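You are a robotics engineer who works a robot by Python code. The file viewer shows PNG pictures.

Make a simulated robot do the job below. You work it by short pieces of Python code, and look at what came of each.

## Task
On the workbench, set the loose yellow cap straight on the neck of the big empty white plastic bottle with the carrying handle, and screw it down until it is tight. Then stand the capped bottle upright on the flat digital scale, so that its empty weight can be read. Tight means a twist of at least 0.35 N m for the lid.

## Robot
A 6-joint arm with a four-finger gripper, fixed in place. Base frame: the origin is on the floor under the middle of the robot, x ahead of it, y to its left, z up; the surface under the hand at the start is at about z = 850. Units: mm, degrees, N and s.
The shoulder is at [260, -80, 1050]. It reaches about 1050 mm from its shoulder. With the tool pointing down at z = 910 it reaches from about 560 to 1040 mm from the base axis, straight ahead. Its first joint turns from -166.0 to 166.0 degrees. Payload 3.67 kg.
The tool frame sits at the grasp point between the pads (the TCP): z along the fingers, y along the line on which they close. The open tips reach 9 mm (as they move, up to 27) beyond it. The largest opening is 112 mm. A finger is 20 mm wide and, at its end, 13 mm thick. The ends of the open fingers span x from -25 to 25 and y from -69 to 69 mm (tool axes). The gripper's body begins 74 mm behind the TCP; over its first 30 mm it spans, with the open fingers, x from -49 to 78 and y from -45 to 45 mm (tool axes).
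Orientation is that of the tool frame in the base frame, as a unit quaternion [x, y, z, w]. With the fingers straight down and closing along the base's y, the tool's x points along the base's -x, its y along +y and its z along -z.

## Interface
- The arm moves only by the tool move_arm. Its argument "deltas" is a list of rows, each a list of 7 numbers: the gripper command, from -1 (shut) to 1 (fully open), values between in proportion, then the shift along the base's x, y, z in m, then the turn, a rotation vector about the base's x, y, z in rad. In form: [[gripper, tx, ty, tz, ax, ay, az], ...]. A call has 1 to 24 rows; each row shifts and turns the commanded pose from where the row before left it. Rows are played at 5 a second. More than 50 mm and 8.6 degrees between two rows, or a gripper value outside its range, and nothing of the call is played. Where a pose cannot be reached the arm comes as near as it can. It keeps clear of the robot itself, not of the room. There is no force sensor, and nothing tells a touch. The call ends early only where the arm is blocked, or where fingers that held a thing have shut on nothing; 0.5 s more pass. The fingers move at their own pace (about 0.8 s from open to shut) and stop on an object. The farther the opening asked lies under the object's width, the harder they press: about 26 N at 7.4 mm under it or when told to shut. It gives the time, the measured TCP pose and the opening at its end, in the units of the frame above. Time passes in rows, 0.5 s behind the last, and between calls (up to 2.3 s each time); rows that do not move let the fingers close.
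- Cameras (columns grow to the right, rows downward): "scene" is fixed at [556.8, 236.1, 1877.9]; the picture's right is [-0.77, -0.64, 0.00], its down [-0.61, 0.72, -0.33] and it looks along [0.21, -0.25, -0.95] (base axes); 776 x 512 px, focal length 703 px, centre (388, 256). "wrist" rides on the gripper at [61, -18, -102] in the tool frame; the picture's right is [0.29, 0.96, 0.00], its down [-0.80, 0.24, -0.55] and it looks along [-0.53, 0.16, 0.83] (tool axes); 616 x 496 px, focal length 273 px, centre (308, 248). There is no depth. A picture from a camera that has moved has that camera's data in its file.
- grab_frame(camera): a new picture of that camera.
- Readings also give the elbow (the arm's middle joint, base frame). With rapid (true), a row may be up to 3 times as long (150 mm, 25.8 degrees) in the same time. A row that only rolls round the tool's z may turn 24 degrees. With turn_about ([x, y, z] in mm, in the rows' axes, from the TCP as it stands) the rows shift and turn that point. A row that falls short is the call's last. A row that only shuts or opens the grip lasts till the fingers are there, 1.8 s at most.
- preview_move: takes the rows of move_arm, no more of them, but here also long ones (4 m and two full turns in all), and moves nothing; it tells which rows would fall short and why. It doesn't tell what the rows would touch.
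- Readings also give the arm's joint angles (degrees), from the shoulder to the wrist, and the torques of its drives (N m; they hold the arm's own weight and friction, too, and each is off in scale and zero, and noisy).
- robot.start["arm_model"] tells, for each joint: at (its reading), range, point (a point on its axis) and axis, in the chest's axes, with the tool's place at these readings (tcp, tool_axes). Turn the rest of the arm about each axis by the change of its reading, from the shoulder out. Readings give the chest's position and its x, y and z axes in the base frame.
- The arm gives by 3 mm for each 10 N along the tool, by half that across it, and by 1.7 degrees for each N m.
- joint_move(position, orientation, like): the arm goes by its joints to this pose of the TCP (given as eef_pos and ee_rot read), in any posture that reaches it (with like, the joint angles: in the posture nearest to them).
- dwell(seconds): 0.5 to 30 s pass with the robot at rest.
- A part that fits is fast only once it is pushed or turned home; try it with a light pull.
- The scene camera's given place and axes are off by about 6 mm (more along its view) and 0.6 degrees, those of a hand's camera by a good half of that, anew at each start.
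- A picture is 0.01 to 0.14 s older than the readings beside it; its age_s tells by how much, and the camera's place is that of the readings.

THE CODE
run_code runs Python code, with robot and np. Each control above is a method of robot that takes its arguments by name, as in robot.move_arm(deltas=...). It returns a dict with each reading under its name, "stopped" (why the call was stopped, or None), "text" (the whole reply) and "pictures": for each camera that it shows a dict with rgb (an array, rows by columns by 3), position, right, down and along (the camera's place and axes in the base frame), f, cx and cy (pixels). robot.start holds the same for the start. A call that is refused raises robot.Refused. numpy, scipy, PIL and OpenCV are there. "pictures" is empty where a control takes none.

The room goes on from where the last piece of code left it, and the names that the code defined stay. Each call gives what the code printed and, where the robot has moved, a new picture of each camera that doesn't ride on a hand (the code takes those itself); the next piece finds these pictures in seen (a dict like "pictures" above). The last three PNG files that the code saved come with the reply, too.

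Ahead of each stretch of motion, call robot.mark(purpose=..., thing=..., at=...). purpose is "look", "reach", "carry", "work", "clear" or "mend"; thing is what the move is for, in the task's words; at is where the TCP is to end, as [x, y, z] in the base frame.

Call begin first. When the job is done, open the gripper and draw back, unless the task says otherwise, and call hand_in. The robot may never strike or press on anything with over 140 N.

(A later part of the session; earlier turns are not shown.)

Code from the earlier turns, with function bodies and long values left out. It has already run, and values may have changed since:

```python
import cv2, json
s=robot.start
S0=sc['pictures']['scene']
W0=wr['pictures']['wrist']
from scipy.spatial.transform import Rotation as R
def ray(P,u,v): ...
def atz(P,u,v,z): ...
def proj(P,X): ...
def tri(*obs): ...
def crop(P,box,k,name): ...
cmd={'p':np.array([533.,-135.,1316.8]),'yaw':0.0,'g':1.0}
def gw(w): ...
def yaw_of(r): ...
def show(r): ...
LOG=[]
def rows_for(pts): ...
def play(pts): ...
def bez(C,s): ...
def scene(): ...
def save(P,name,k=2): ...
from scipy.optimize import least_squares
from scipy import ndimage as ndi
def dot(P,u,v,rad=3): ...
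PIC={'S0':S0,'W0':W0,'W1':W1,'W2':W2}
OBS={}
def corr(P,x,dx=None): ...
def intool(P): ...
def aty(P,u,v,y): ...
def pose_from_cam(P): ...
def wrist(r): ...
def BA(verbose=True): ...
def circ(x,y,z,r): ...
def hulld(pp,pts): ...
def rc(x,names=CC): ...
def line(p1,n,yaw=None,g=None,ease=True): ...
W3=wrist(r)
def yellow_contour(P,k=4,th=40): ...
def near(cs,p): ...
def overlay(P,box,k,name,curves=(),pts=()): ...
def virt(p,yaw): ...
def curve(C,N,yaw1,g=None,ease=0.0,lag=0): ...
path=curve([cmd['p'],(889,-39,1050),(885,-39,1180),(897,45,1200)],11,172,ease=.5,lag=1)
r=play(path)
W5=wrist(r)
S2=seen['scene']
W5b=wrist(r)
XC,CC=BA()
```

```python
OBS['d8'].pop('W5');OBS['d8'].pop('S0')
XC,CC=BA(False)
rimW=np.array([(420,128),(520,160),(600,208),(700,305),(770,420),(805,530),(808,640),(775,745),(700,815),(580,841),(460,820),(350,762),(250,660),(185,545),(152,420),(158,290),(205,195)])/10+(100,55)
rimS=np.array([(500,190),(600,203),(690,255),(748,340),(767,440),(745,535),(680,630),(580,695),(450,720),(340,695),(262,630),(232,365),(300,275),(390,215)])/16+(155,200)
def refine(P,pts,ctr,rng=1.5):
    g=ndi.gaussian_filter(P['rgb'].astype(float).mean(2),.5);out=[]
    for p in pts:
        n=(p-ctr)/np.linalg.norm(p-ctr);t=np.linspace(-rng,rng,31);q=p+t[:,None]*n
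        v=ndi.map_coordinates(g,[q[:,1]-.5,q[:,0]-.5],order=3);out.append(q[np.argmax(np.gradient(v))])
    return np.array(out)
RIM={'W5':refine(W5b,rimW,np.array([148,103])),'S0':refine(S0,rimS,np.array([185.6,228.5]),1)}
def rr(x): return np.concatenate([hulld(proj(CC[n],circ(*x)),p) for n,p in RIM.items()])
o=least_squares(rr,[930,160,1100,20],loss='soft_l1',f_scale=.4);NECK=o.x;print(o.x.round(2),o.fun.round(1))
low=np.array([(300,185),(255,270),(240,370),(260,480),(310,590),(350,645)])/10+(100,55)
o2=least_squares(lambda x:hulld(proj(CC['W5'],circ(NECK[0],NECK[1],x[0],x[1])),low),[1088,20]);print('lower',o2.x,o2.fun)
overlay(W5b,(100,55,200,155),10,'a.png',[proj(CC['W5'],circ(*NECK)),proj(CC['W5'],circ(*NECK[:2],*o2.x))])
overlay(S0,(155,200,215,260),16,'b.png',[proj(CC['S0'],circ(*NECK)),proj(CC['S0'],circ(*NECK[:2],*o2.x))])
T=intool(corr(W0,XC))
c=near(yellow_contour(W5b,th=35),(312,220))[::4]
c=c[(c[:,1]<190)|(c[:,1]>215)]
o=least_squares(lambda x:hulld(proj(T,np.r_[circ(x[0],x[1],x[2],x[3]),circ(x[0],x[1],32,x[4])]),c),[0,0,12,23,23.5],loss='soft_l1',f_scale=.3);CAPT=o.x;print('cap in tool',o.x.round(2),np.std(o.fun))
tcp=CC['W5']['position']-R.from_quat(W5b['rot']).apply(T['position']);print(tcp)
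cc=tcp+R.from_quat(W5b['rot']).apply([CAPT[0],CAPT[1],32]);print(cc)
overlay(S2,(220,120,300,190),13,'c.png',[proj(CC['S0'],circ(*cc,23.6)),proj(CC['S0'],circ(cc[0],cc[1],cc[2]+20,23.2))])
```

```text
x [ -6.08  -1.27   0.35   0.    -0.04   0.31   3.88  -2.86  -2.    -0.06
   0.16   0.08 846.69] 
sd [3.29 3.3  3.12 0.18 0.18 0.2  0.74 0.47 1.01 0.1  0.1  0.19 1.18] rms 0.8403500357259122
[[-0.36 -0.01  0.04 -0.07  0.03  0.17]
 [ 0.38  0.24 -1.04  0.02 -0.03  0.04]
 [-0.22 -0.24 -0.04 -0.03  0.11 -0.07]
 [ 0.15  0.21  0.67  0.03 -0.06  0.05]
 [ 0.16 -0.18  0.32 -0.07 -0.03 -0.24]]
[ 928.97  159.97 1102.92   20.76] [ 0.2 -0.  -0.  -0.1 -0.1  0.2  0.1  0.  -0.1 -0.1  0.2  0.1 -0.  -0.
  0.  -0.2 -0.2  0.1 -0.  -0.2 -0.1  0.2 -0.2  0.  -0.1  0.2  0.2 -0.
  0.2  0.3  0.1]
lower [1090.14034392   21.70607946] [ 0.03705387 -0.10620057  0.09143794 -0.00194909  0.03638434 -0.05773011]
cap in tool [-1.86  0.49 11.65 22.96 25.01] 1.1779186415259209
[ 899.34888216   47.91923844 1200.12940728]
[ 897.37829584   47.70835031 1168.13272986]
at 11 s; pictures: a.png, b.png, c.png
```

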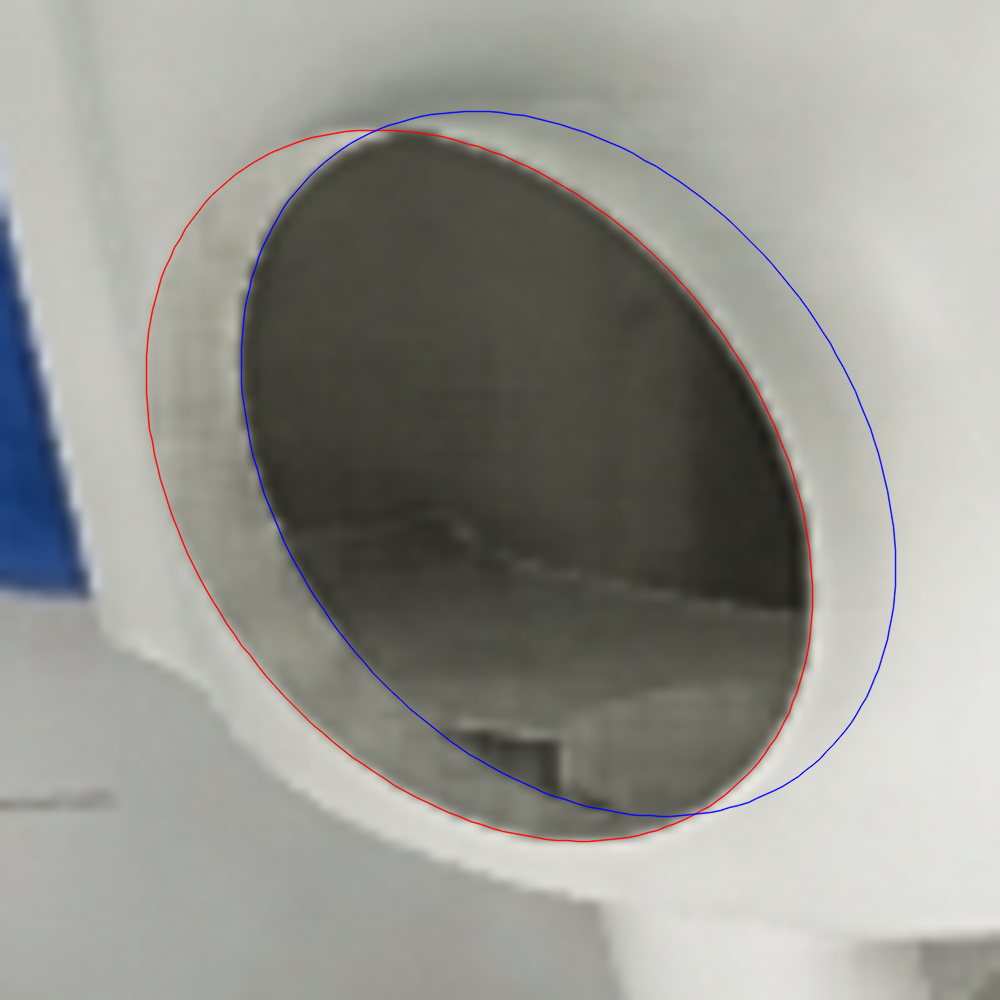

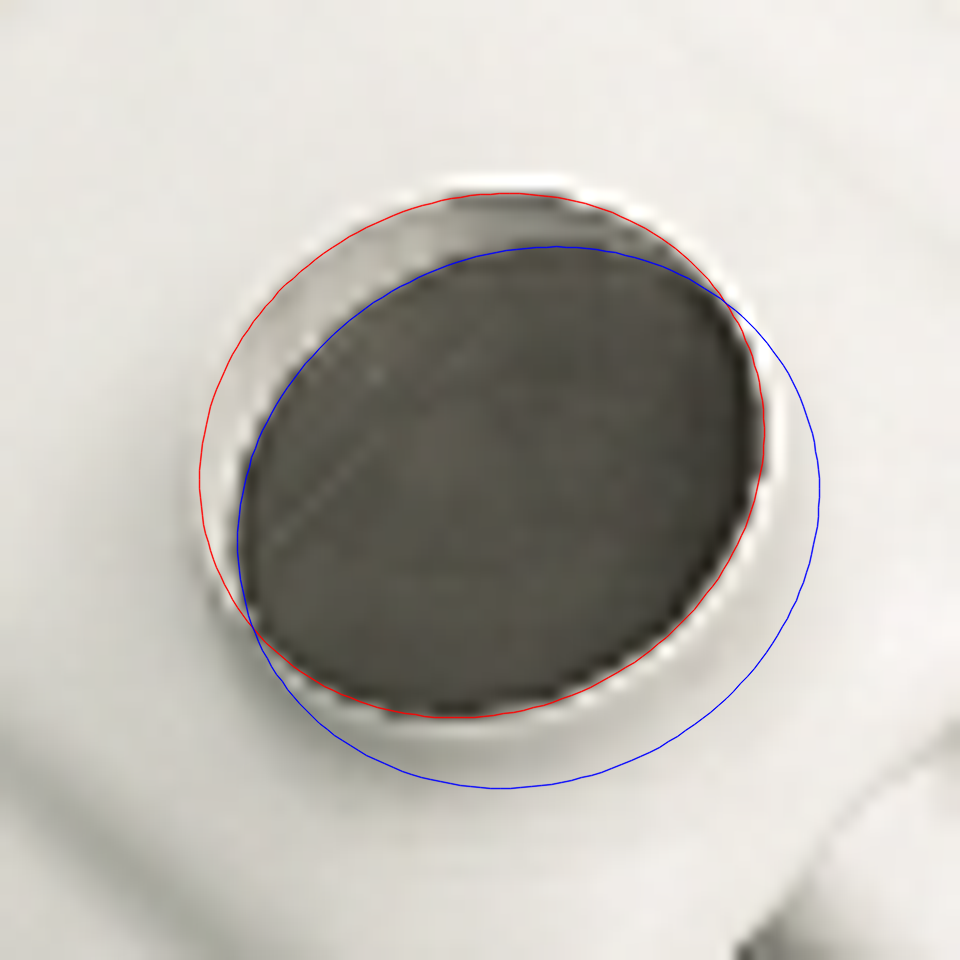

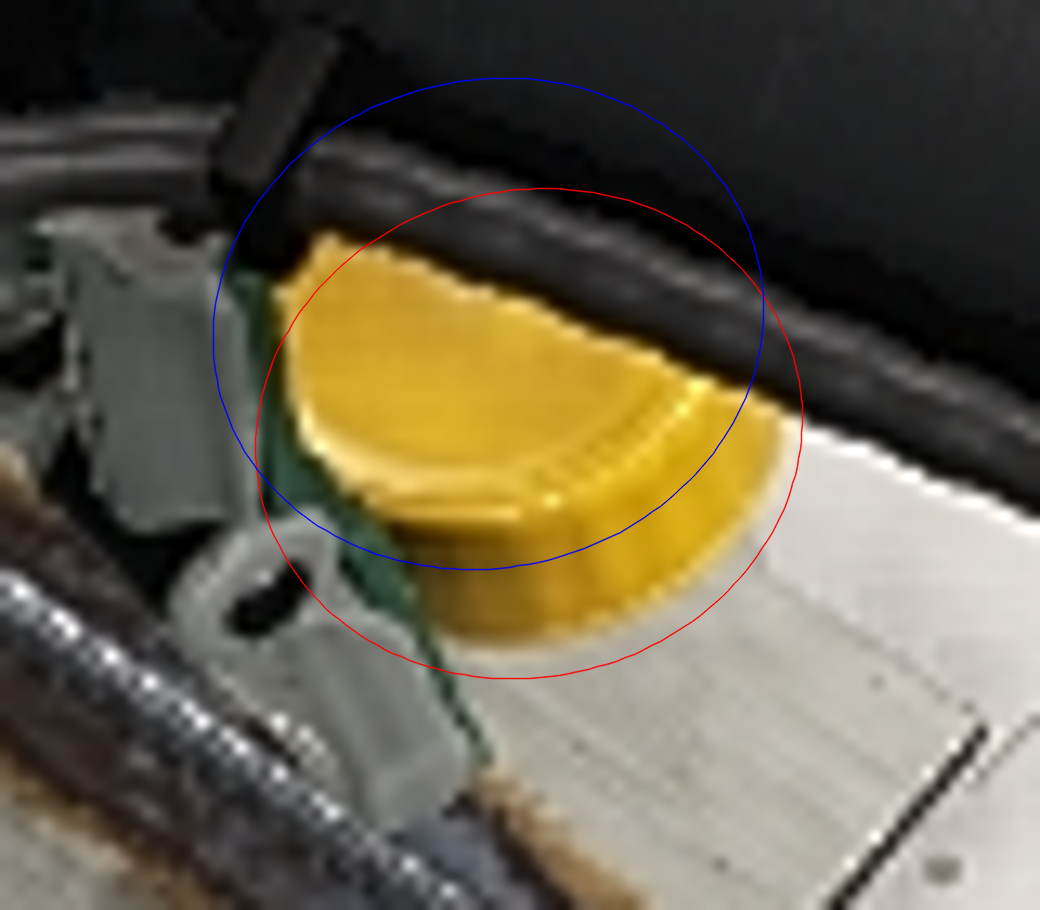

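```python
path=curve([cmd['p'],(915,120,1200),(928.3,158.8,1185),(928.3,158.8,1165)],7,191,ease=1)
print(robot.preview_move(deltas=rows_for(path))['text'])
robot.mark(purpose='carry',thing='loose yellow cap',at=[929,160,1165])
r=play(path);W6=wrist(r);S3=scene()
C6=corr(W6,XC)
save(W6,'a.png')
overlay(W6,(250,120,380,280),7,'b.png',[proj(C6,circ(*NECK))])
cc=W6['eef']+[0,0,-32]
overlay(S3,(130,160,230,260),10,'c.png',[proj(CC['S0'],circ(*cc,23.6)),proj(CC['S0'],circ(cc[0],cc[1],cc[2]+20,23.2))])
```

```text
every row is in reach
t 14.0 pos [929.7, 159.1, 1165.7] yaw/tilt (np.float64(-169.2173249555801), array([0.33, 0.15])) open 46.8 stop None
  q [-25.3, 47.8, 0.0, 32.9, -0.2, 99.4, -165.4] tau [-0.03, -24.52, -0.27, -16.84, -1.31, -0.04, -0.01]
  cam-derived tcp [ 930.5  160.2 1165.4] (np.float64(-169.23550368703053), array([0.11, 0.15]))
at 14 s; pictures: scene, a.png, b.png, c.png
```

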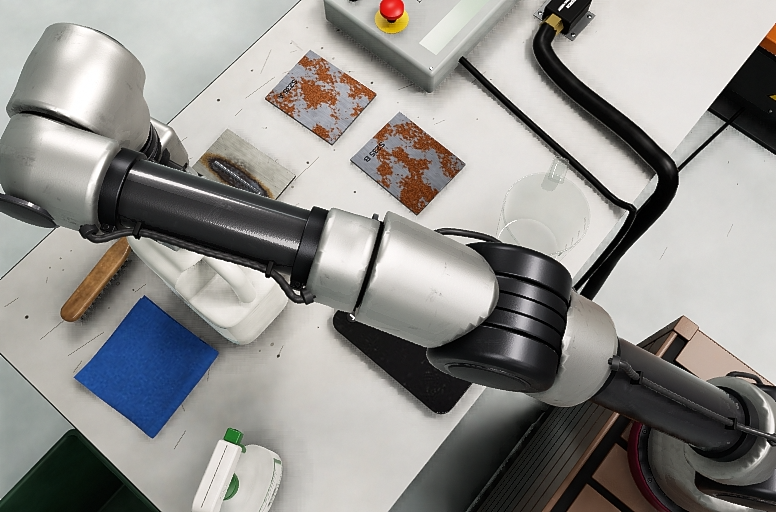

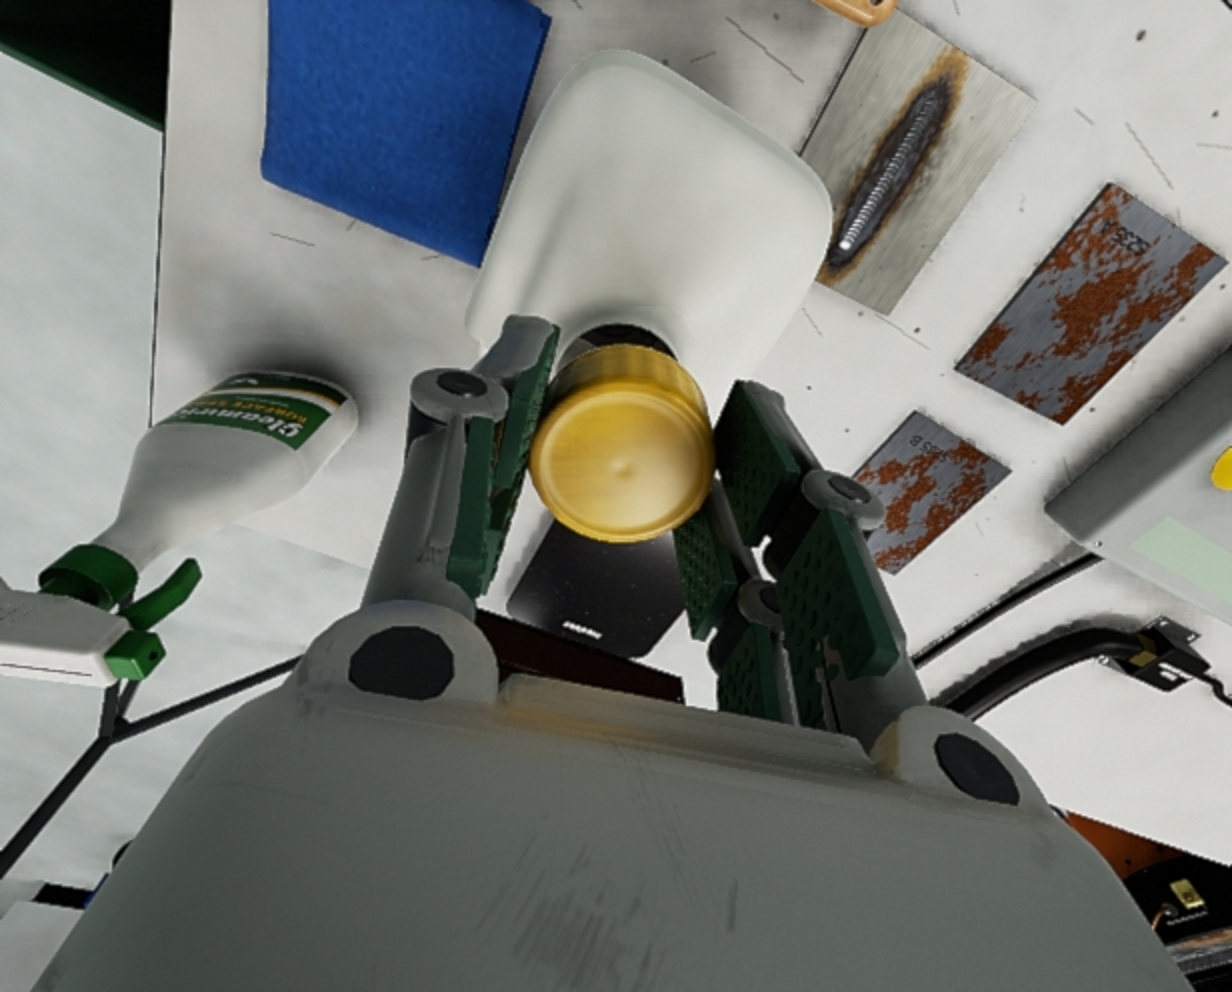

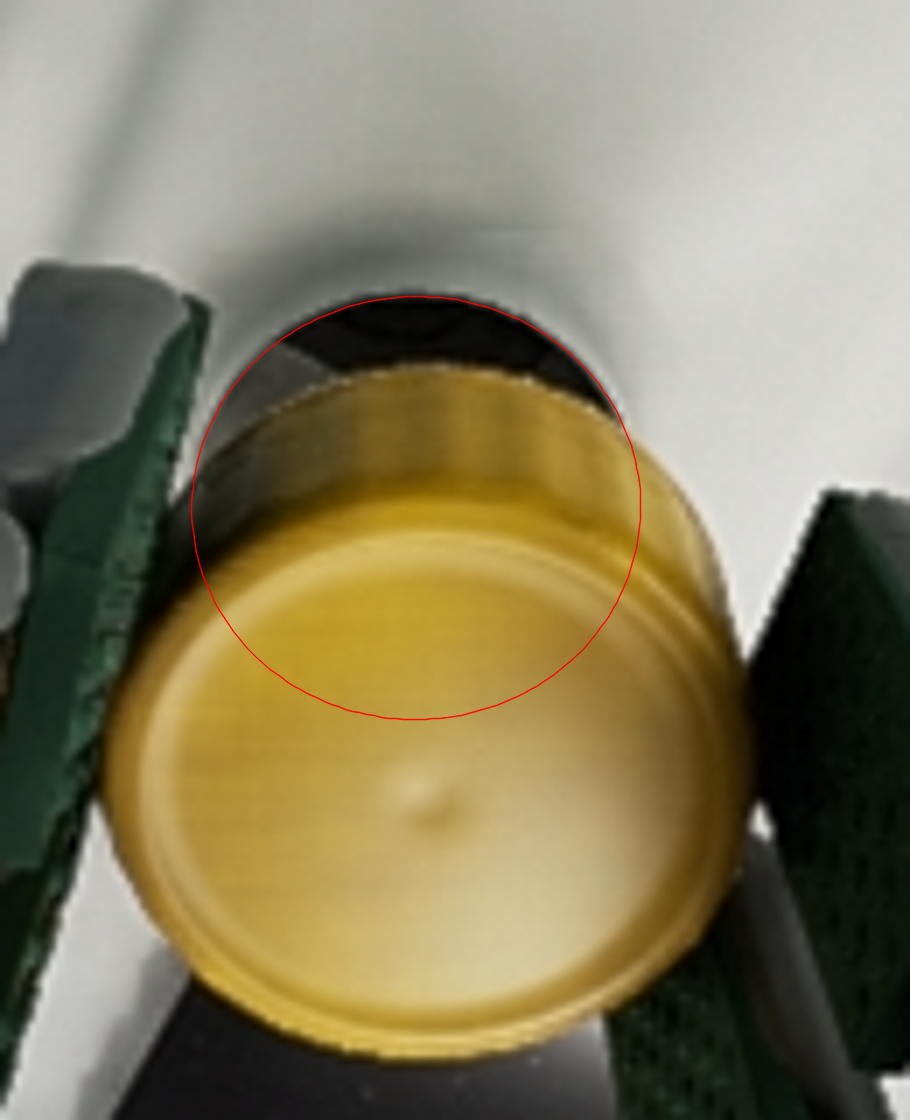

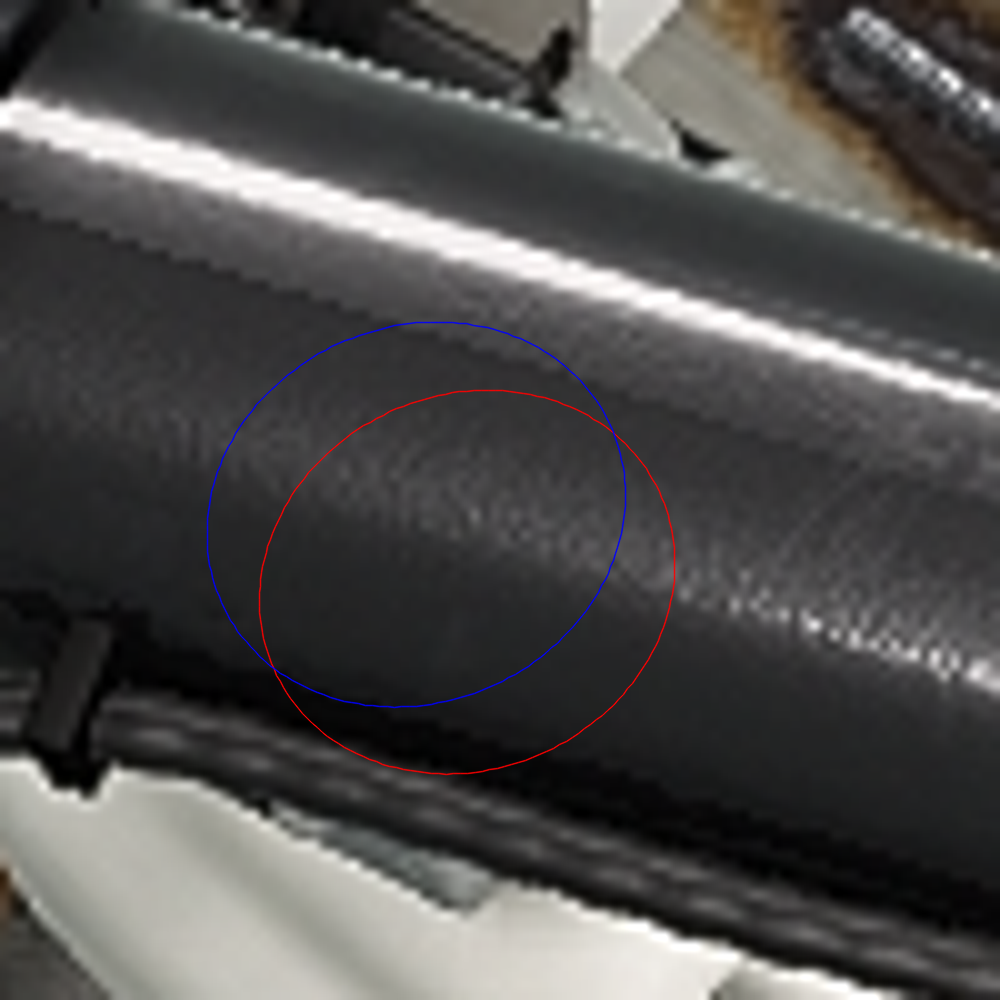

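```python
T6=intool(C6)
arc=np.array([(205,450),(232,388),(280,338),(340,303),(415,291),(490,305),(555,340),(600,385),(618,415)])/7+(250,120)
arc=refine(W6,arc,np.array([309.5,192.5]))
for zz in (61.5,62.5,63.5):
    o=least_squares(lambda x:hulld(proj(T6,circ(x[0],x[1],zz,x[2])),arc),[0,0,20.7]);print('neck in tool',zz,o.x.round(2),o.fun.round(1))
for zz in (10,11,12): print('dimple',atz(T6,310.7,234.7,zz).round(2))
cb=np.array([(205,457),(270,407),(340,378),(440,362),(530,380),(610,418),(680,485),(720,570)])/7+(250,120)
for zz in (31,32,33):
    o=least_squares(lambda x:hulld(proj(T6,circ(x[0],x[1],zz,x[2])),cb),[0,0,23.7]);print('cap bottom in tool',zz,o.x.round(2),o.fun.round(1))
AM=s['arm_model']
def fk(q):
    pts=[np.array(p,float) for p in AM['point']]+[np.array(AM['tcp'],float)];ax=[np.array(a,float) for a in AM['axis']]
    for i in range(7):
        if i==2: continue
        Rr=R.from_rotvec(ax[i]/np.linalg.norm(ax[i])*np.radians(q[i]-AM['at'][i]))
        for j in range(i+1,8): pts[j]=pts[i]+Rr.apply(pts[j]-pts[i])
        for j in range(i+1,7): ax[j]=Rr.apply(ax[j])
    return pts,ax
def jac(q,off=(0,0,-25)):
    pts,ax=fk(q);p=pts[-1]+off
    return np.array([np.r_[np.cross(a,(p-c)/1000),a] for a,c in zip(ax,pts)])
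print(jac(r['joint angles']).round(3))
for c_,l in LOG: print(c_['p'].round(1),(fk(l['joint angles'])[0][-1]+s['chest position']).round(1),l['eef_pos'])
TAU0=np.array(r['joint torques'])
```

```text
neck in tool 61.5 [-0.86 -0.49 20.68] [ 0.  -0.1  0.1 -0.  -0.1  0.2 -0.  -0.1  0.1]
neck in tool 62.5 [-1.25 -0.37 20.8 ] [ 0.  -0.1  0.1 -0.  -0.1  0.2 -0.  -0.1  0.1]
neck in tool 63.5 [-1.65 -0.24 20.92] [ 0.  -0.1  0.1 -0.  -0.1  0.2 -0.  -0.1  0.1]
dimple [-0.41 -0.16 10.  ]
dimple [-0.98  0.03 11.  ]
dimple [-1.55  0.21 12.  ]
cap bottom in tool 31 [ 0.45  0.15 23.35] [ 0.  -0.  -0.1  0.3 -0.1 -0.   0.  -0. ]
cap bottom in tool 32 [-0.02  0.31 23.53] [ 0.  -0.  -0.1  0.3 -0.1 -0.   0.  -0. ]
cap bottom in tool 33 [-0.5   0.47 23.7 ] [ 0.  -0.  -0.1  0.3 -0.1 -0.   0.  -0. ]
[[ 0.238 -0.667  0.001  0.001 -0.    -1.   ]
 [ 0.086  0.04  -0.705 -0.427  0.904 -0.001]
 [ 0.     0.     0.     0.     0.     0.   ]
 [-0.145 -0.069 -0.364 -0.427  0.904 -0.001]
 [-0.1    0.238 -0.069  0.892  0.422  0.162]
 [-0.236 -0.112  0.    -0.427  0.904 -0.004]
 [ 0.     0.     0.     0.001 -0.004 -1.   ]]
[ 803.9  -62.6 1176.4] [ 804.1  -62.4 1180.2] [805.6, -61.3, 1177.0]
[892. -39. 950.] [889.  -40.5 952. ] [890.0, -39.5, 948.8]
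[889.8 -38.7 879.5] [886.9 -39.5 882.1] [888.0, -38.4, 880.3]
[889.3 -39.  877.7] [886.7 -40.3 880.3] [887.6, -38.3, 877.6]
[ 897.   45. 1200.] [ 895.5   45.8 1202.2] [897.4, 47.1, 1199.0]
[ 928.3  158.8 1165. ] [ 927.5  156.7 1169.2] [929.7, 159.1, 1165.7]
at 14 s; pictures: none, as the robot has not moved
```

```python
def fz(r):
    d=np.array(r['joint torques'])-TAU0;J=jac(r['joint angles'])
    print('  dtau',d.round(2),'Fz from j2 %.1f j4 %.1f'%(-d[1]/J[1,2],-d[3]/J[3,2]))
robot.mark(purpose='carry',thing='loose yellow cap',at=[929,160,1130])
r=play(line([927.5,159.3,1130],6));fz(r);W7=wrist(r)
C7=corr(W7,XC);save(W7,'a.png');overlay(W7,(250,120,380,280),7,'b.png',[proj(C7,circ(*NECK))])
```

```text
t 15.6 pos [926.3, 158.3, 1130.9] yaw/tilt (np.float64(-168.86376010443243), array([ 0.14, -0.22])) open 46.3 stop None
  q [-25.3, 44.7, 0.0, 44.3, 0.2, 90.9, -166.0] tau [0.5, -23.81, -0.22, -17.95, -1.41, 0.17, -0.03]
  dtau [ 0.53  0.71  0.05 -1.11 -0.1   0.21 -0.02] Fz from j2 1.0 j4 -3.0
  cam-derived tcp [ 927.7  159.8 1131.7] (np.float64(-168.70296447498148), array([-0.01, -0.37]))
at 16 s; pictures: scene, a.png, b.png
```

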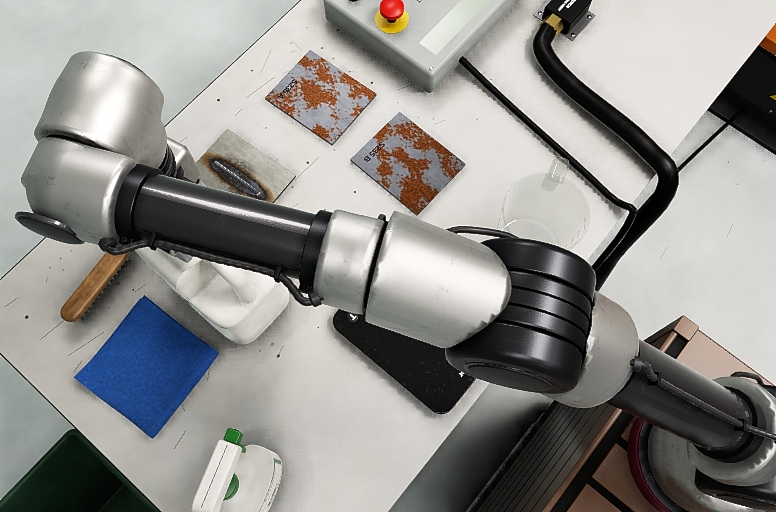

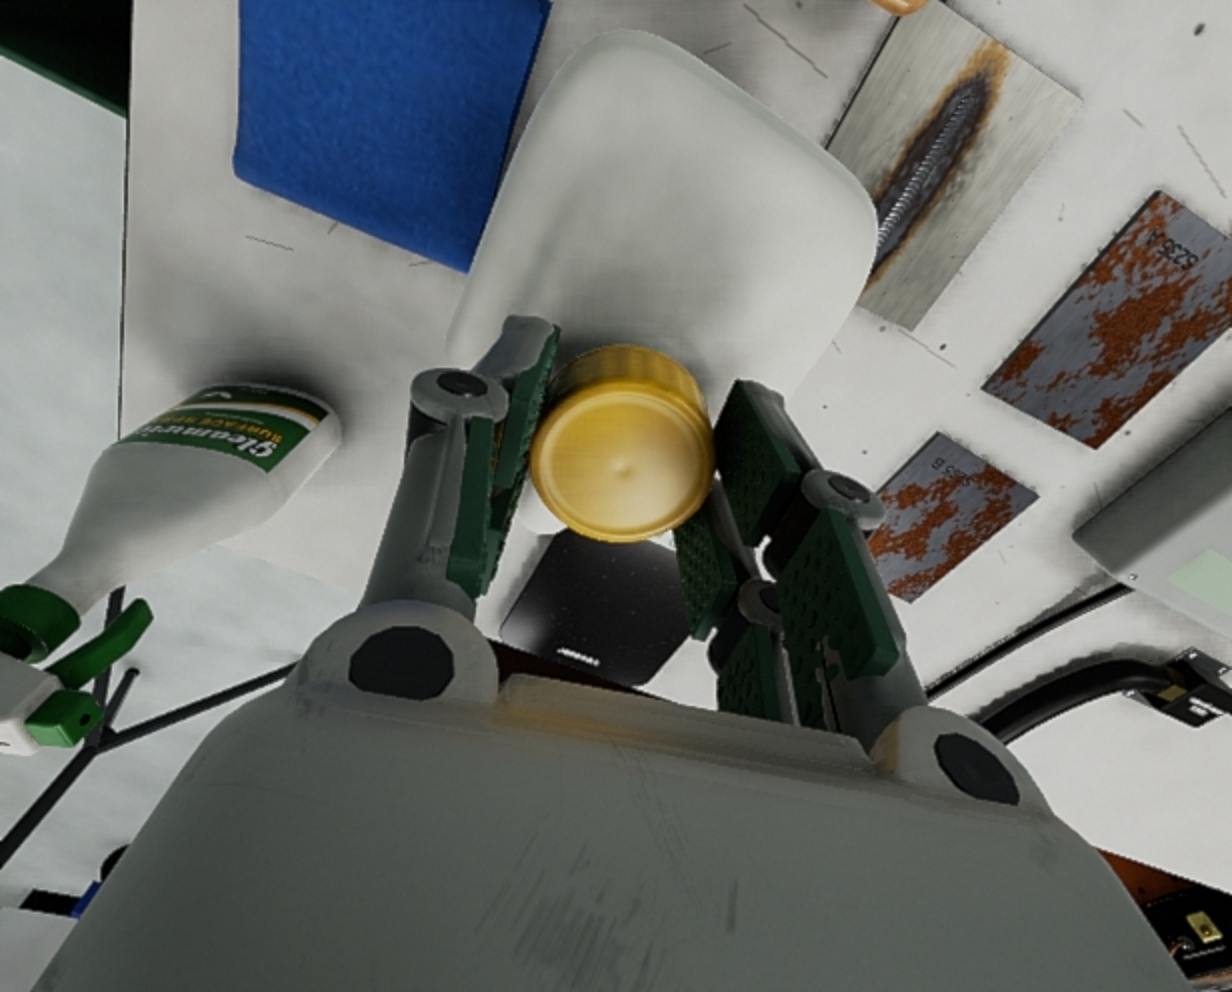

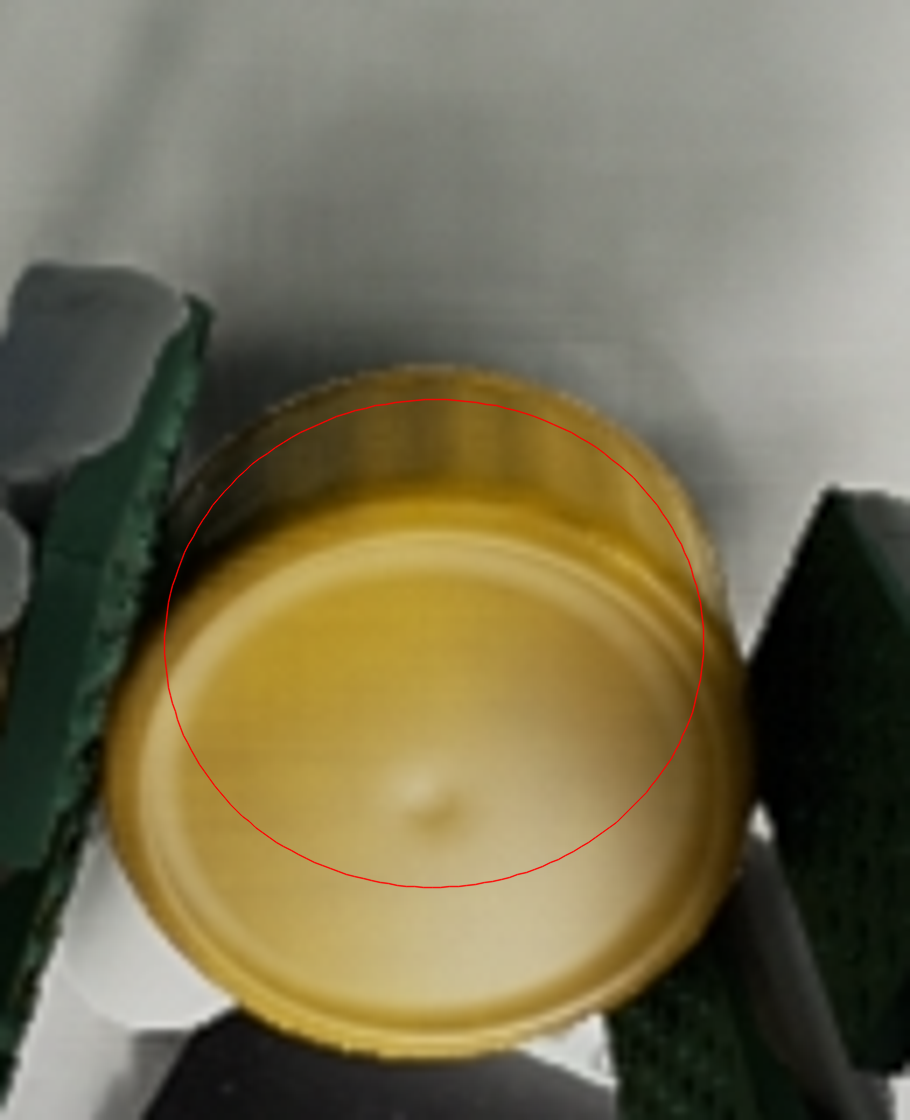

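```python
S4=seen['scene']
def shift(A,B,box,mode=cv2.MOTION_TRANSLATION):
    a,b=[P['rgb'][box[1]:box[3],box[0]:box[2]].mean(2).astype(np.float32) for P in(A,B)]
    cc,M=cv2.findTransformECC(a,b,np.eye(2,3,dtype=np.float32),mode,(3,100,1e-6),None,3);return M[:,2].round(2),round(cc,3)
print('bottle',shift(S3,S4,(205,308,285,352)),shift(S3,S4,(150,272,215,325)),'cap',shift(W6,W7,(275,190,350,262)))
robot.mark(purpose='carry',thing='loose yellow cap',at=[929,160,1125])
r=play(line([928.0,159.4,1125],3));fz(r);W8=wrist(r);S5=scene()
print('bottle',shift(S3,S5,(205,312,285,352)),shift(S3,S5,(150,275,215,325)),'cap',shift(W6,W8,(275,190,350,262)))
C8=corr(W8,XC);save(W8,'a.png');overlay(W8,(250,120,380,280),7,'b.png',[proj(C8,circ(*NECK))])
```

```text
bottle (array([ 0.83, -0.27], dtype=float32), 0.979) (array([1.22, 0.08], dtype=float32), 0.987) cap (array([ 0.58, -0.34], dtype=float32), 0.96)
t 16.4 pos [926.4, 158.0, 1130.8] yaw/tilt (np.float64(-168.86399617113514), array([ 0.02, -0.23])) open 46.3 stop None
  q [-25.2, 44.7, 0.0, 44.3, 0.2, 90.7, -166.0] tau [-1.96, -19.08, -0.19, -12.19, -0.51, -0.29, 0.12]
  dtau [-1.93  5.44  0.08  4.65  0.8  -0.25  0.13] Fz from j2 7.7 j4 12.3
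  cam-derived tcp [ 927.9  159.6 1131.6] (np.float64(-168.70115547119892), array([-0.1 , -0.43]))
bottle (array([ 0.8 , -0.33], dtype=float32), 0.973) (array([ 1.23, -0.  ], dtype=float32), 0.986) cap (array([ 0.62, -0.33], dtype=float32), 0.959)
at 16 s; pictures: scene, a.png, b.png
```

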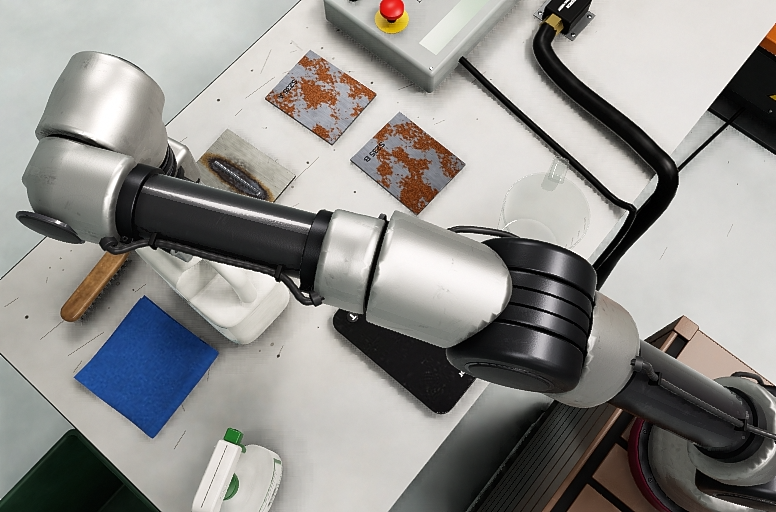

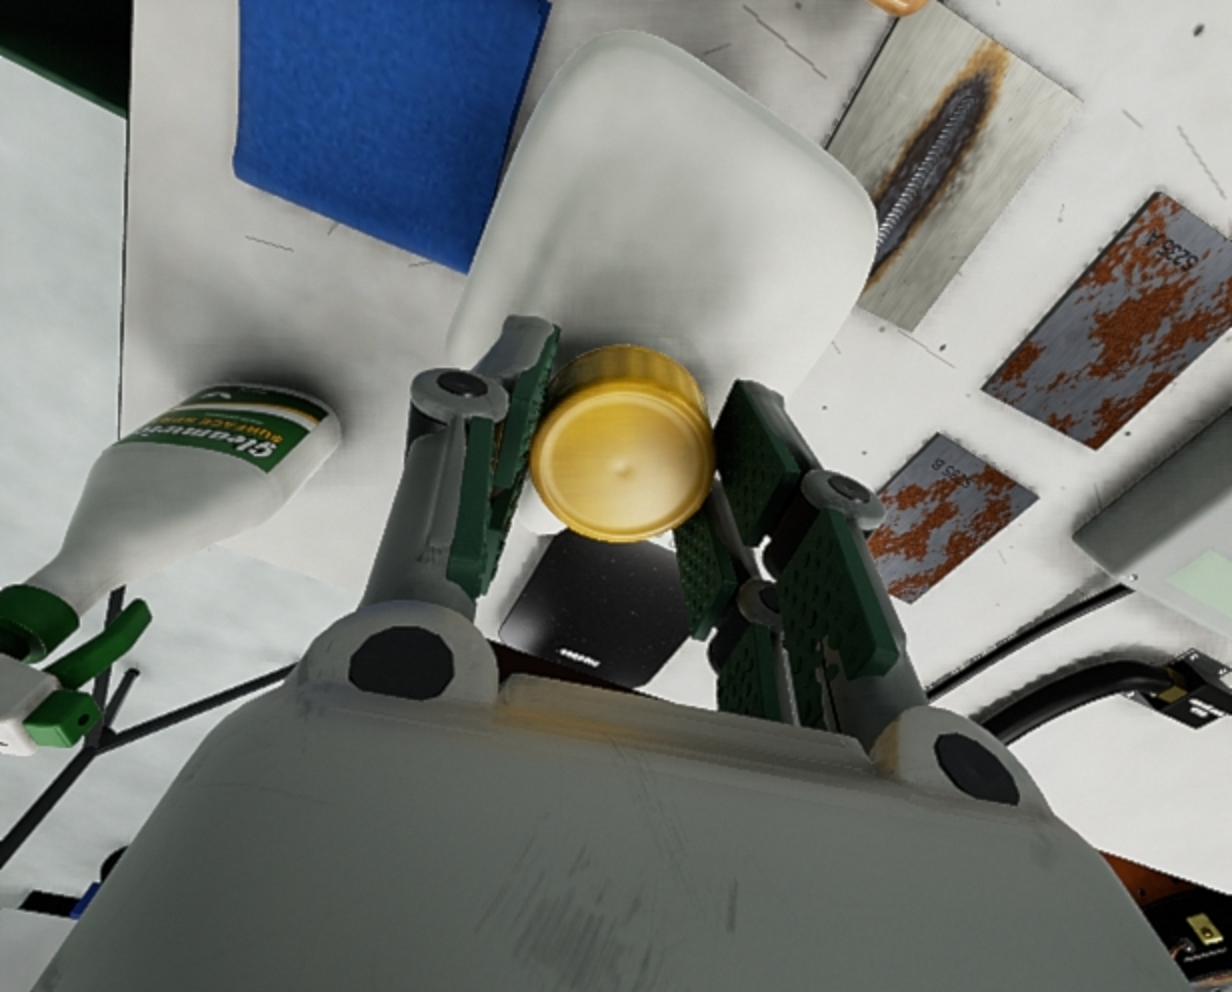

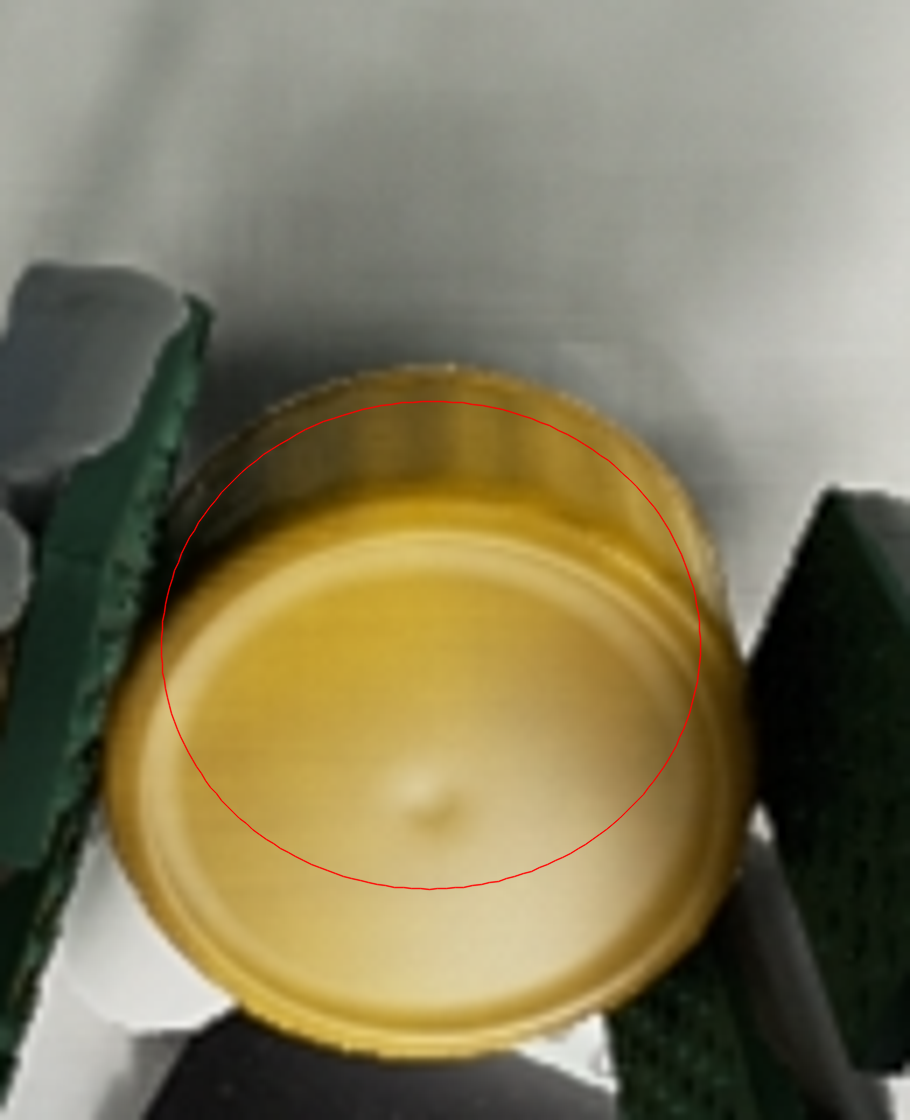

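```python
def roll(deg,n): return [(cmd['p'].copy(),cmd['yaw']-deg*i/n,cmd['g']) for i in range(1,n+1)]
HIST=[]
def check(r):
    fz(r);W=wrist(r);S=scene();HIST.append((dict(cmd),r,W,S))
    try: print('  bottle',shift(S5,S,(205,312,285,352)),shift(S5,S,(150,275,215,325)))
    except Exception as e: print('  bottle: no match')
    return W,S
robot.mark(purpose='work',thing='yellow cap',at=[928,159.5,1129])
r=play(roll(100,6));W,S=check(r);save(W,'a.png')
```

```text
t 18.3 pos [928.6, 160.1, 1128.7] yaw/tilt (np.float64(91.13358206746187), array([-0.65,  0.16])) open 46.3 stop None
  q [-25.5, 44.8, 0.0, 44.5, -0.3, 90.2, -65.7] tau [0.93, -20.15, 0.06, -12.91, -0.96, 0.63, 0.04]
  dtau [0.96 4.37 0.33 3.93 0.35 0.67 0.05] Fz from j2 6.2 j4 10.4
  cam-derived tcp [ 928.6  160.5 1128.8] (np.float64(91.17907598334087), array([-0.52,  0.26]))
  bottle (array([-0.67,  0.37], dtype=float32), 0.983) (array([-0.67, -0.14], dtype=float32), 0.993)
at 18 s; pictures: scene, a.png
```

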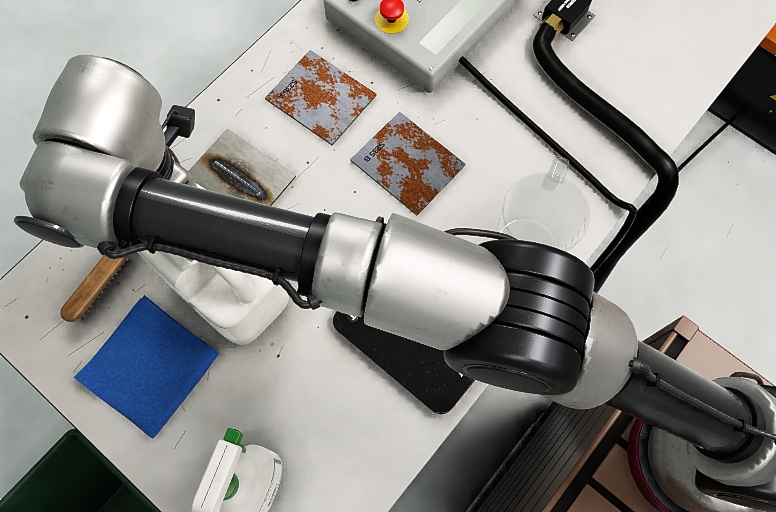

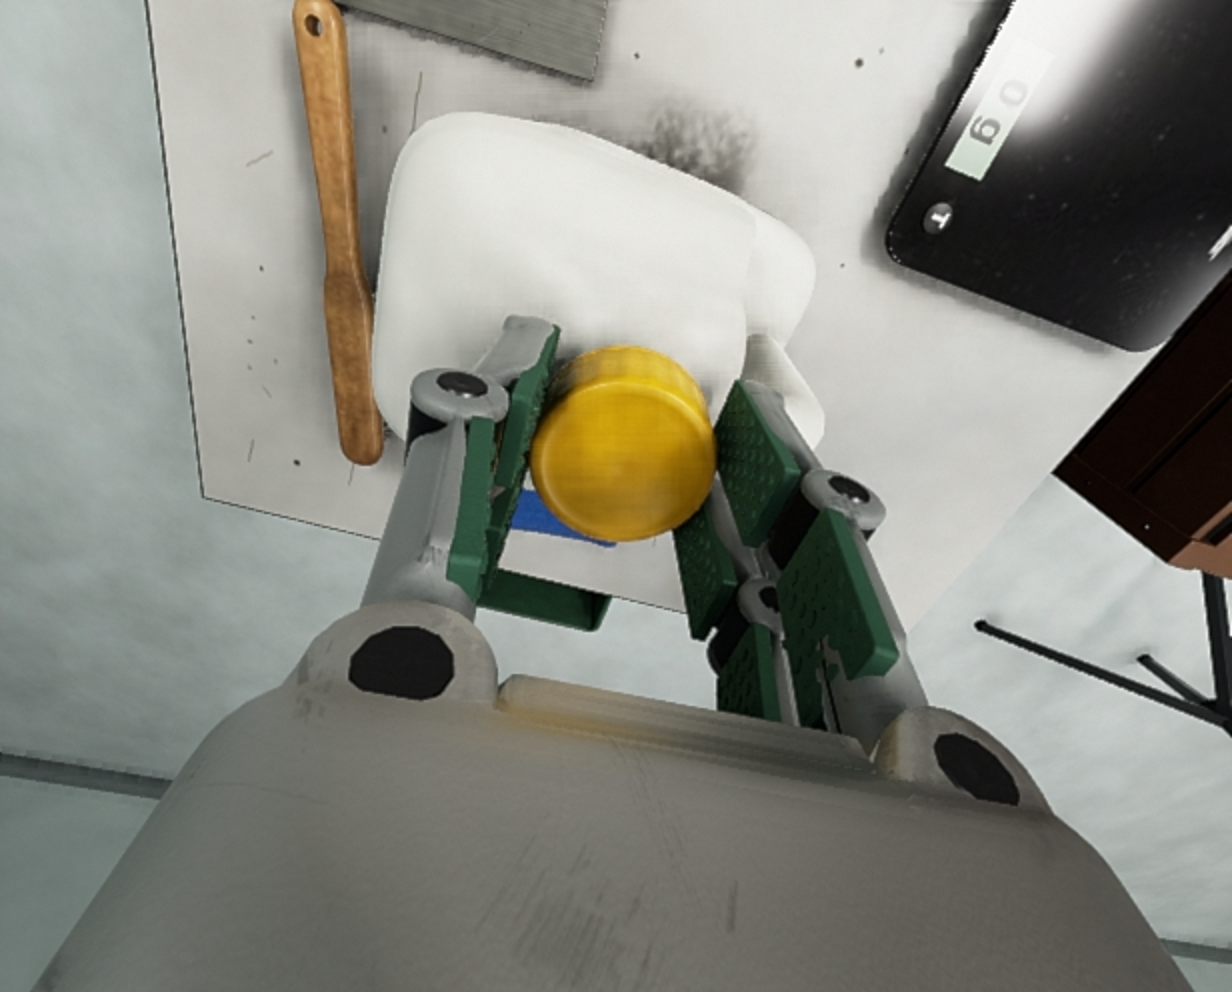

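```python
def screw(deg,dz,n,dxy=(0,0)):
    p=cmd['p']+[dxy[0],dxy[1],dz];d0=min(8,deg/n)
    return [(p,cmd['yaw']-d0-(deg-d0)*i/(n-1),cmd['g']) for i in range(n)]
robot.mark(purpose='work',thing='yellow cap',at=[928.5,160,1127])
r=play(screw(100,-3.5,7));W,S=check(r);save(W,'a.png')
```

```text
t 20.0 pos [927.0, 160.0, 1127.5] yaw/tilt (np.float64(-8.831547726079886), array([-0.32,  0.37])) open 46.3 stop None
  q [-25.4, 45.1, 0.0, 44.2, -0.4, 90.6, 34.3] tau [-1.77, -17.46, 0.11, -8.76, 0.42, 0.64, 0.1]
  dtau [-1.74  7.06  0.38  8.08  1.73  0.68  0.11] Fz from j2 10.0 j4 21.5
  cam-derived tcp [ 928.1  158.3 1129.1] (np.float64(-8.848583059469036), array([-0.11,  0.34]))
  bottle (array([-0.66,  0.36], dtype=float32), 0.982) (array([-0.16,  0.06], dtype=float32), 0.996)
at 20 s; pictures: scene, a.png
```

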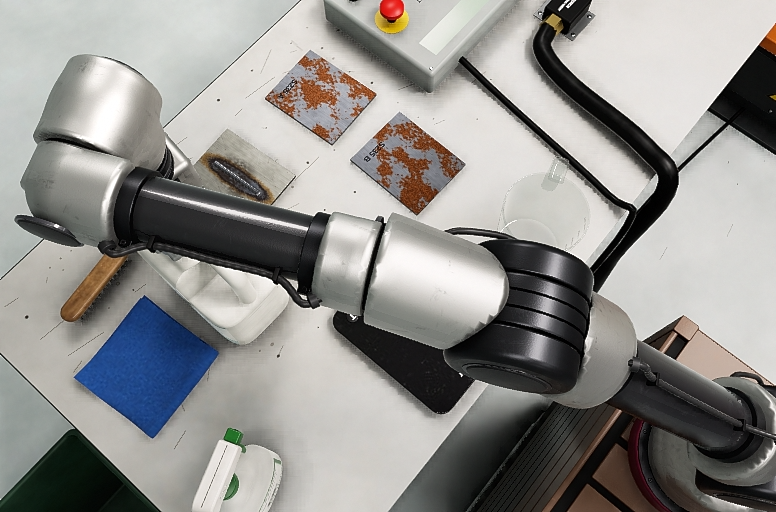

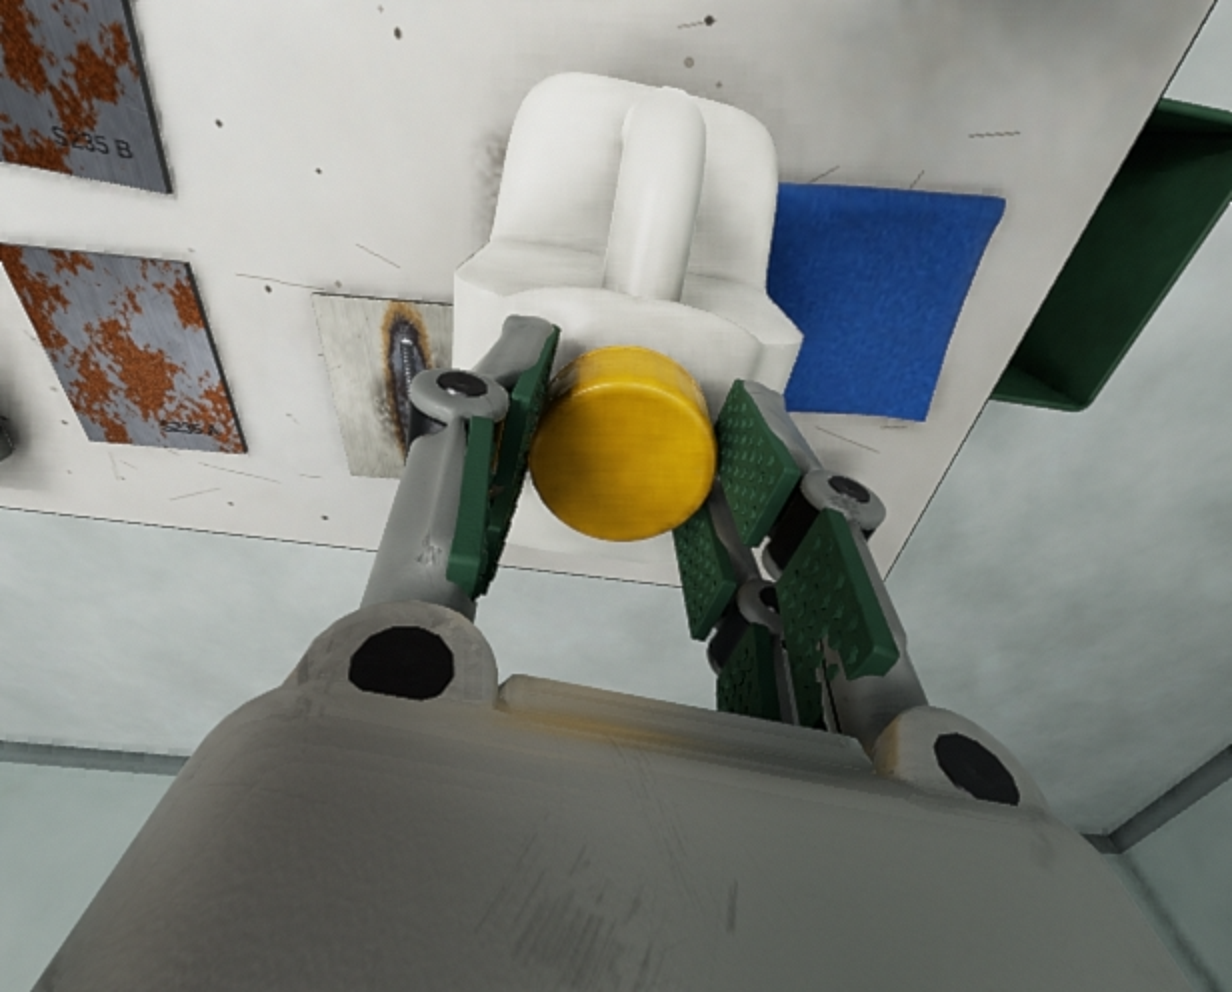

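```python
robot.mark(purpose='work',thing='yellow cap',at=[928.5,160,1127])
r=play(screw(70,-2.5,6));W,S=check(r);save(W,'a.png')
print('per mm down',proj(CC['S0'],[929,160,1389])-proj(CC['S0'],[929,160,1390]))
for h in HIST: print(shift(S5,h[3],(45,50,140,130)),shift(S5,h[3],(15,130,110,215)),(fk(h[1]['joint angles'])[0][-1]+s['chest position']).round(1))
```

```text
t 21.6 pos [927.3, 160.2, 1127.1] yaw/tilt (np.float64(-78.39360209212924), array([-0.18,  0.14])) open 46.3 stop None
  q [-25.4, 45.0, 0.0, 44.5, -0.2, 90.4, 103.9] tau [0.22, -16.29, 0.18, -8.16, -0.32, -0.11, 0.33]
  dtau [ 0.25  8.23  0.45  8.68  0.99 -0.07  0.34] Fz from j2 11.7 j4 23.1
  cam-derived tcp [ 927.9  161.6 1128.4] (np.float64(-78.38627839598549), array([-0.05,  0.06]))
  bottle (array([-7.76,  6.87], dtype=float32), 0.934) (array([-9.5 , -0.75], dtype=float32), 0.896)
per mm down [0.50886733 0.67548361]
(array([-2.74,  3.8 ], dtype=float32), 0.998) (array([-2.28,  4.46], dtype=float32), 0.986) [ 926.5  158.4 1131.2]
(array([-2.33,  3.27], dtype=float32), 0.98) (array([-1.75,  3.79], dtype=float32), 0.997) [ 926.9  156.7 1129.6]
(array([-1.43,  4.72], dtype=float32), 0.983) (array([-0.9 ,  5.03], dtype=float32), 0.997) [ 926.2  157.4 1128.6]
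at 22 s; pictures: scene, a.png
```

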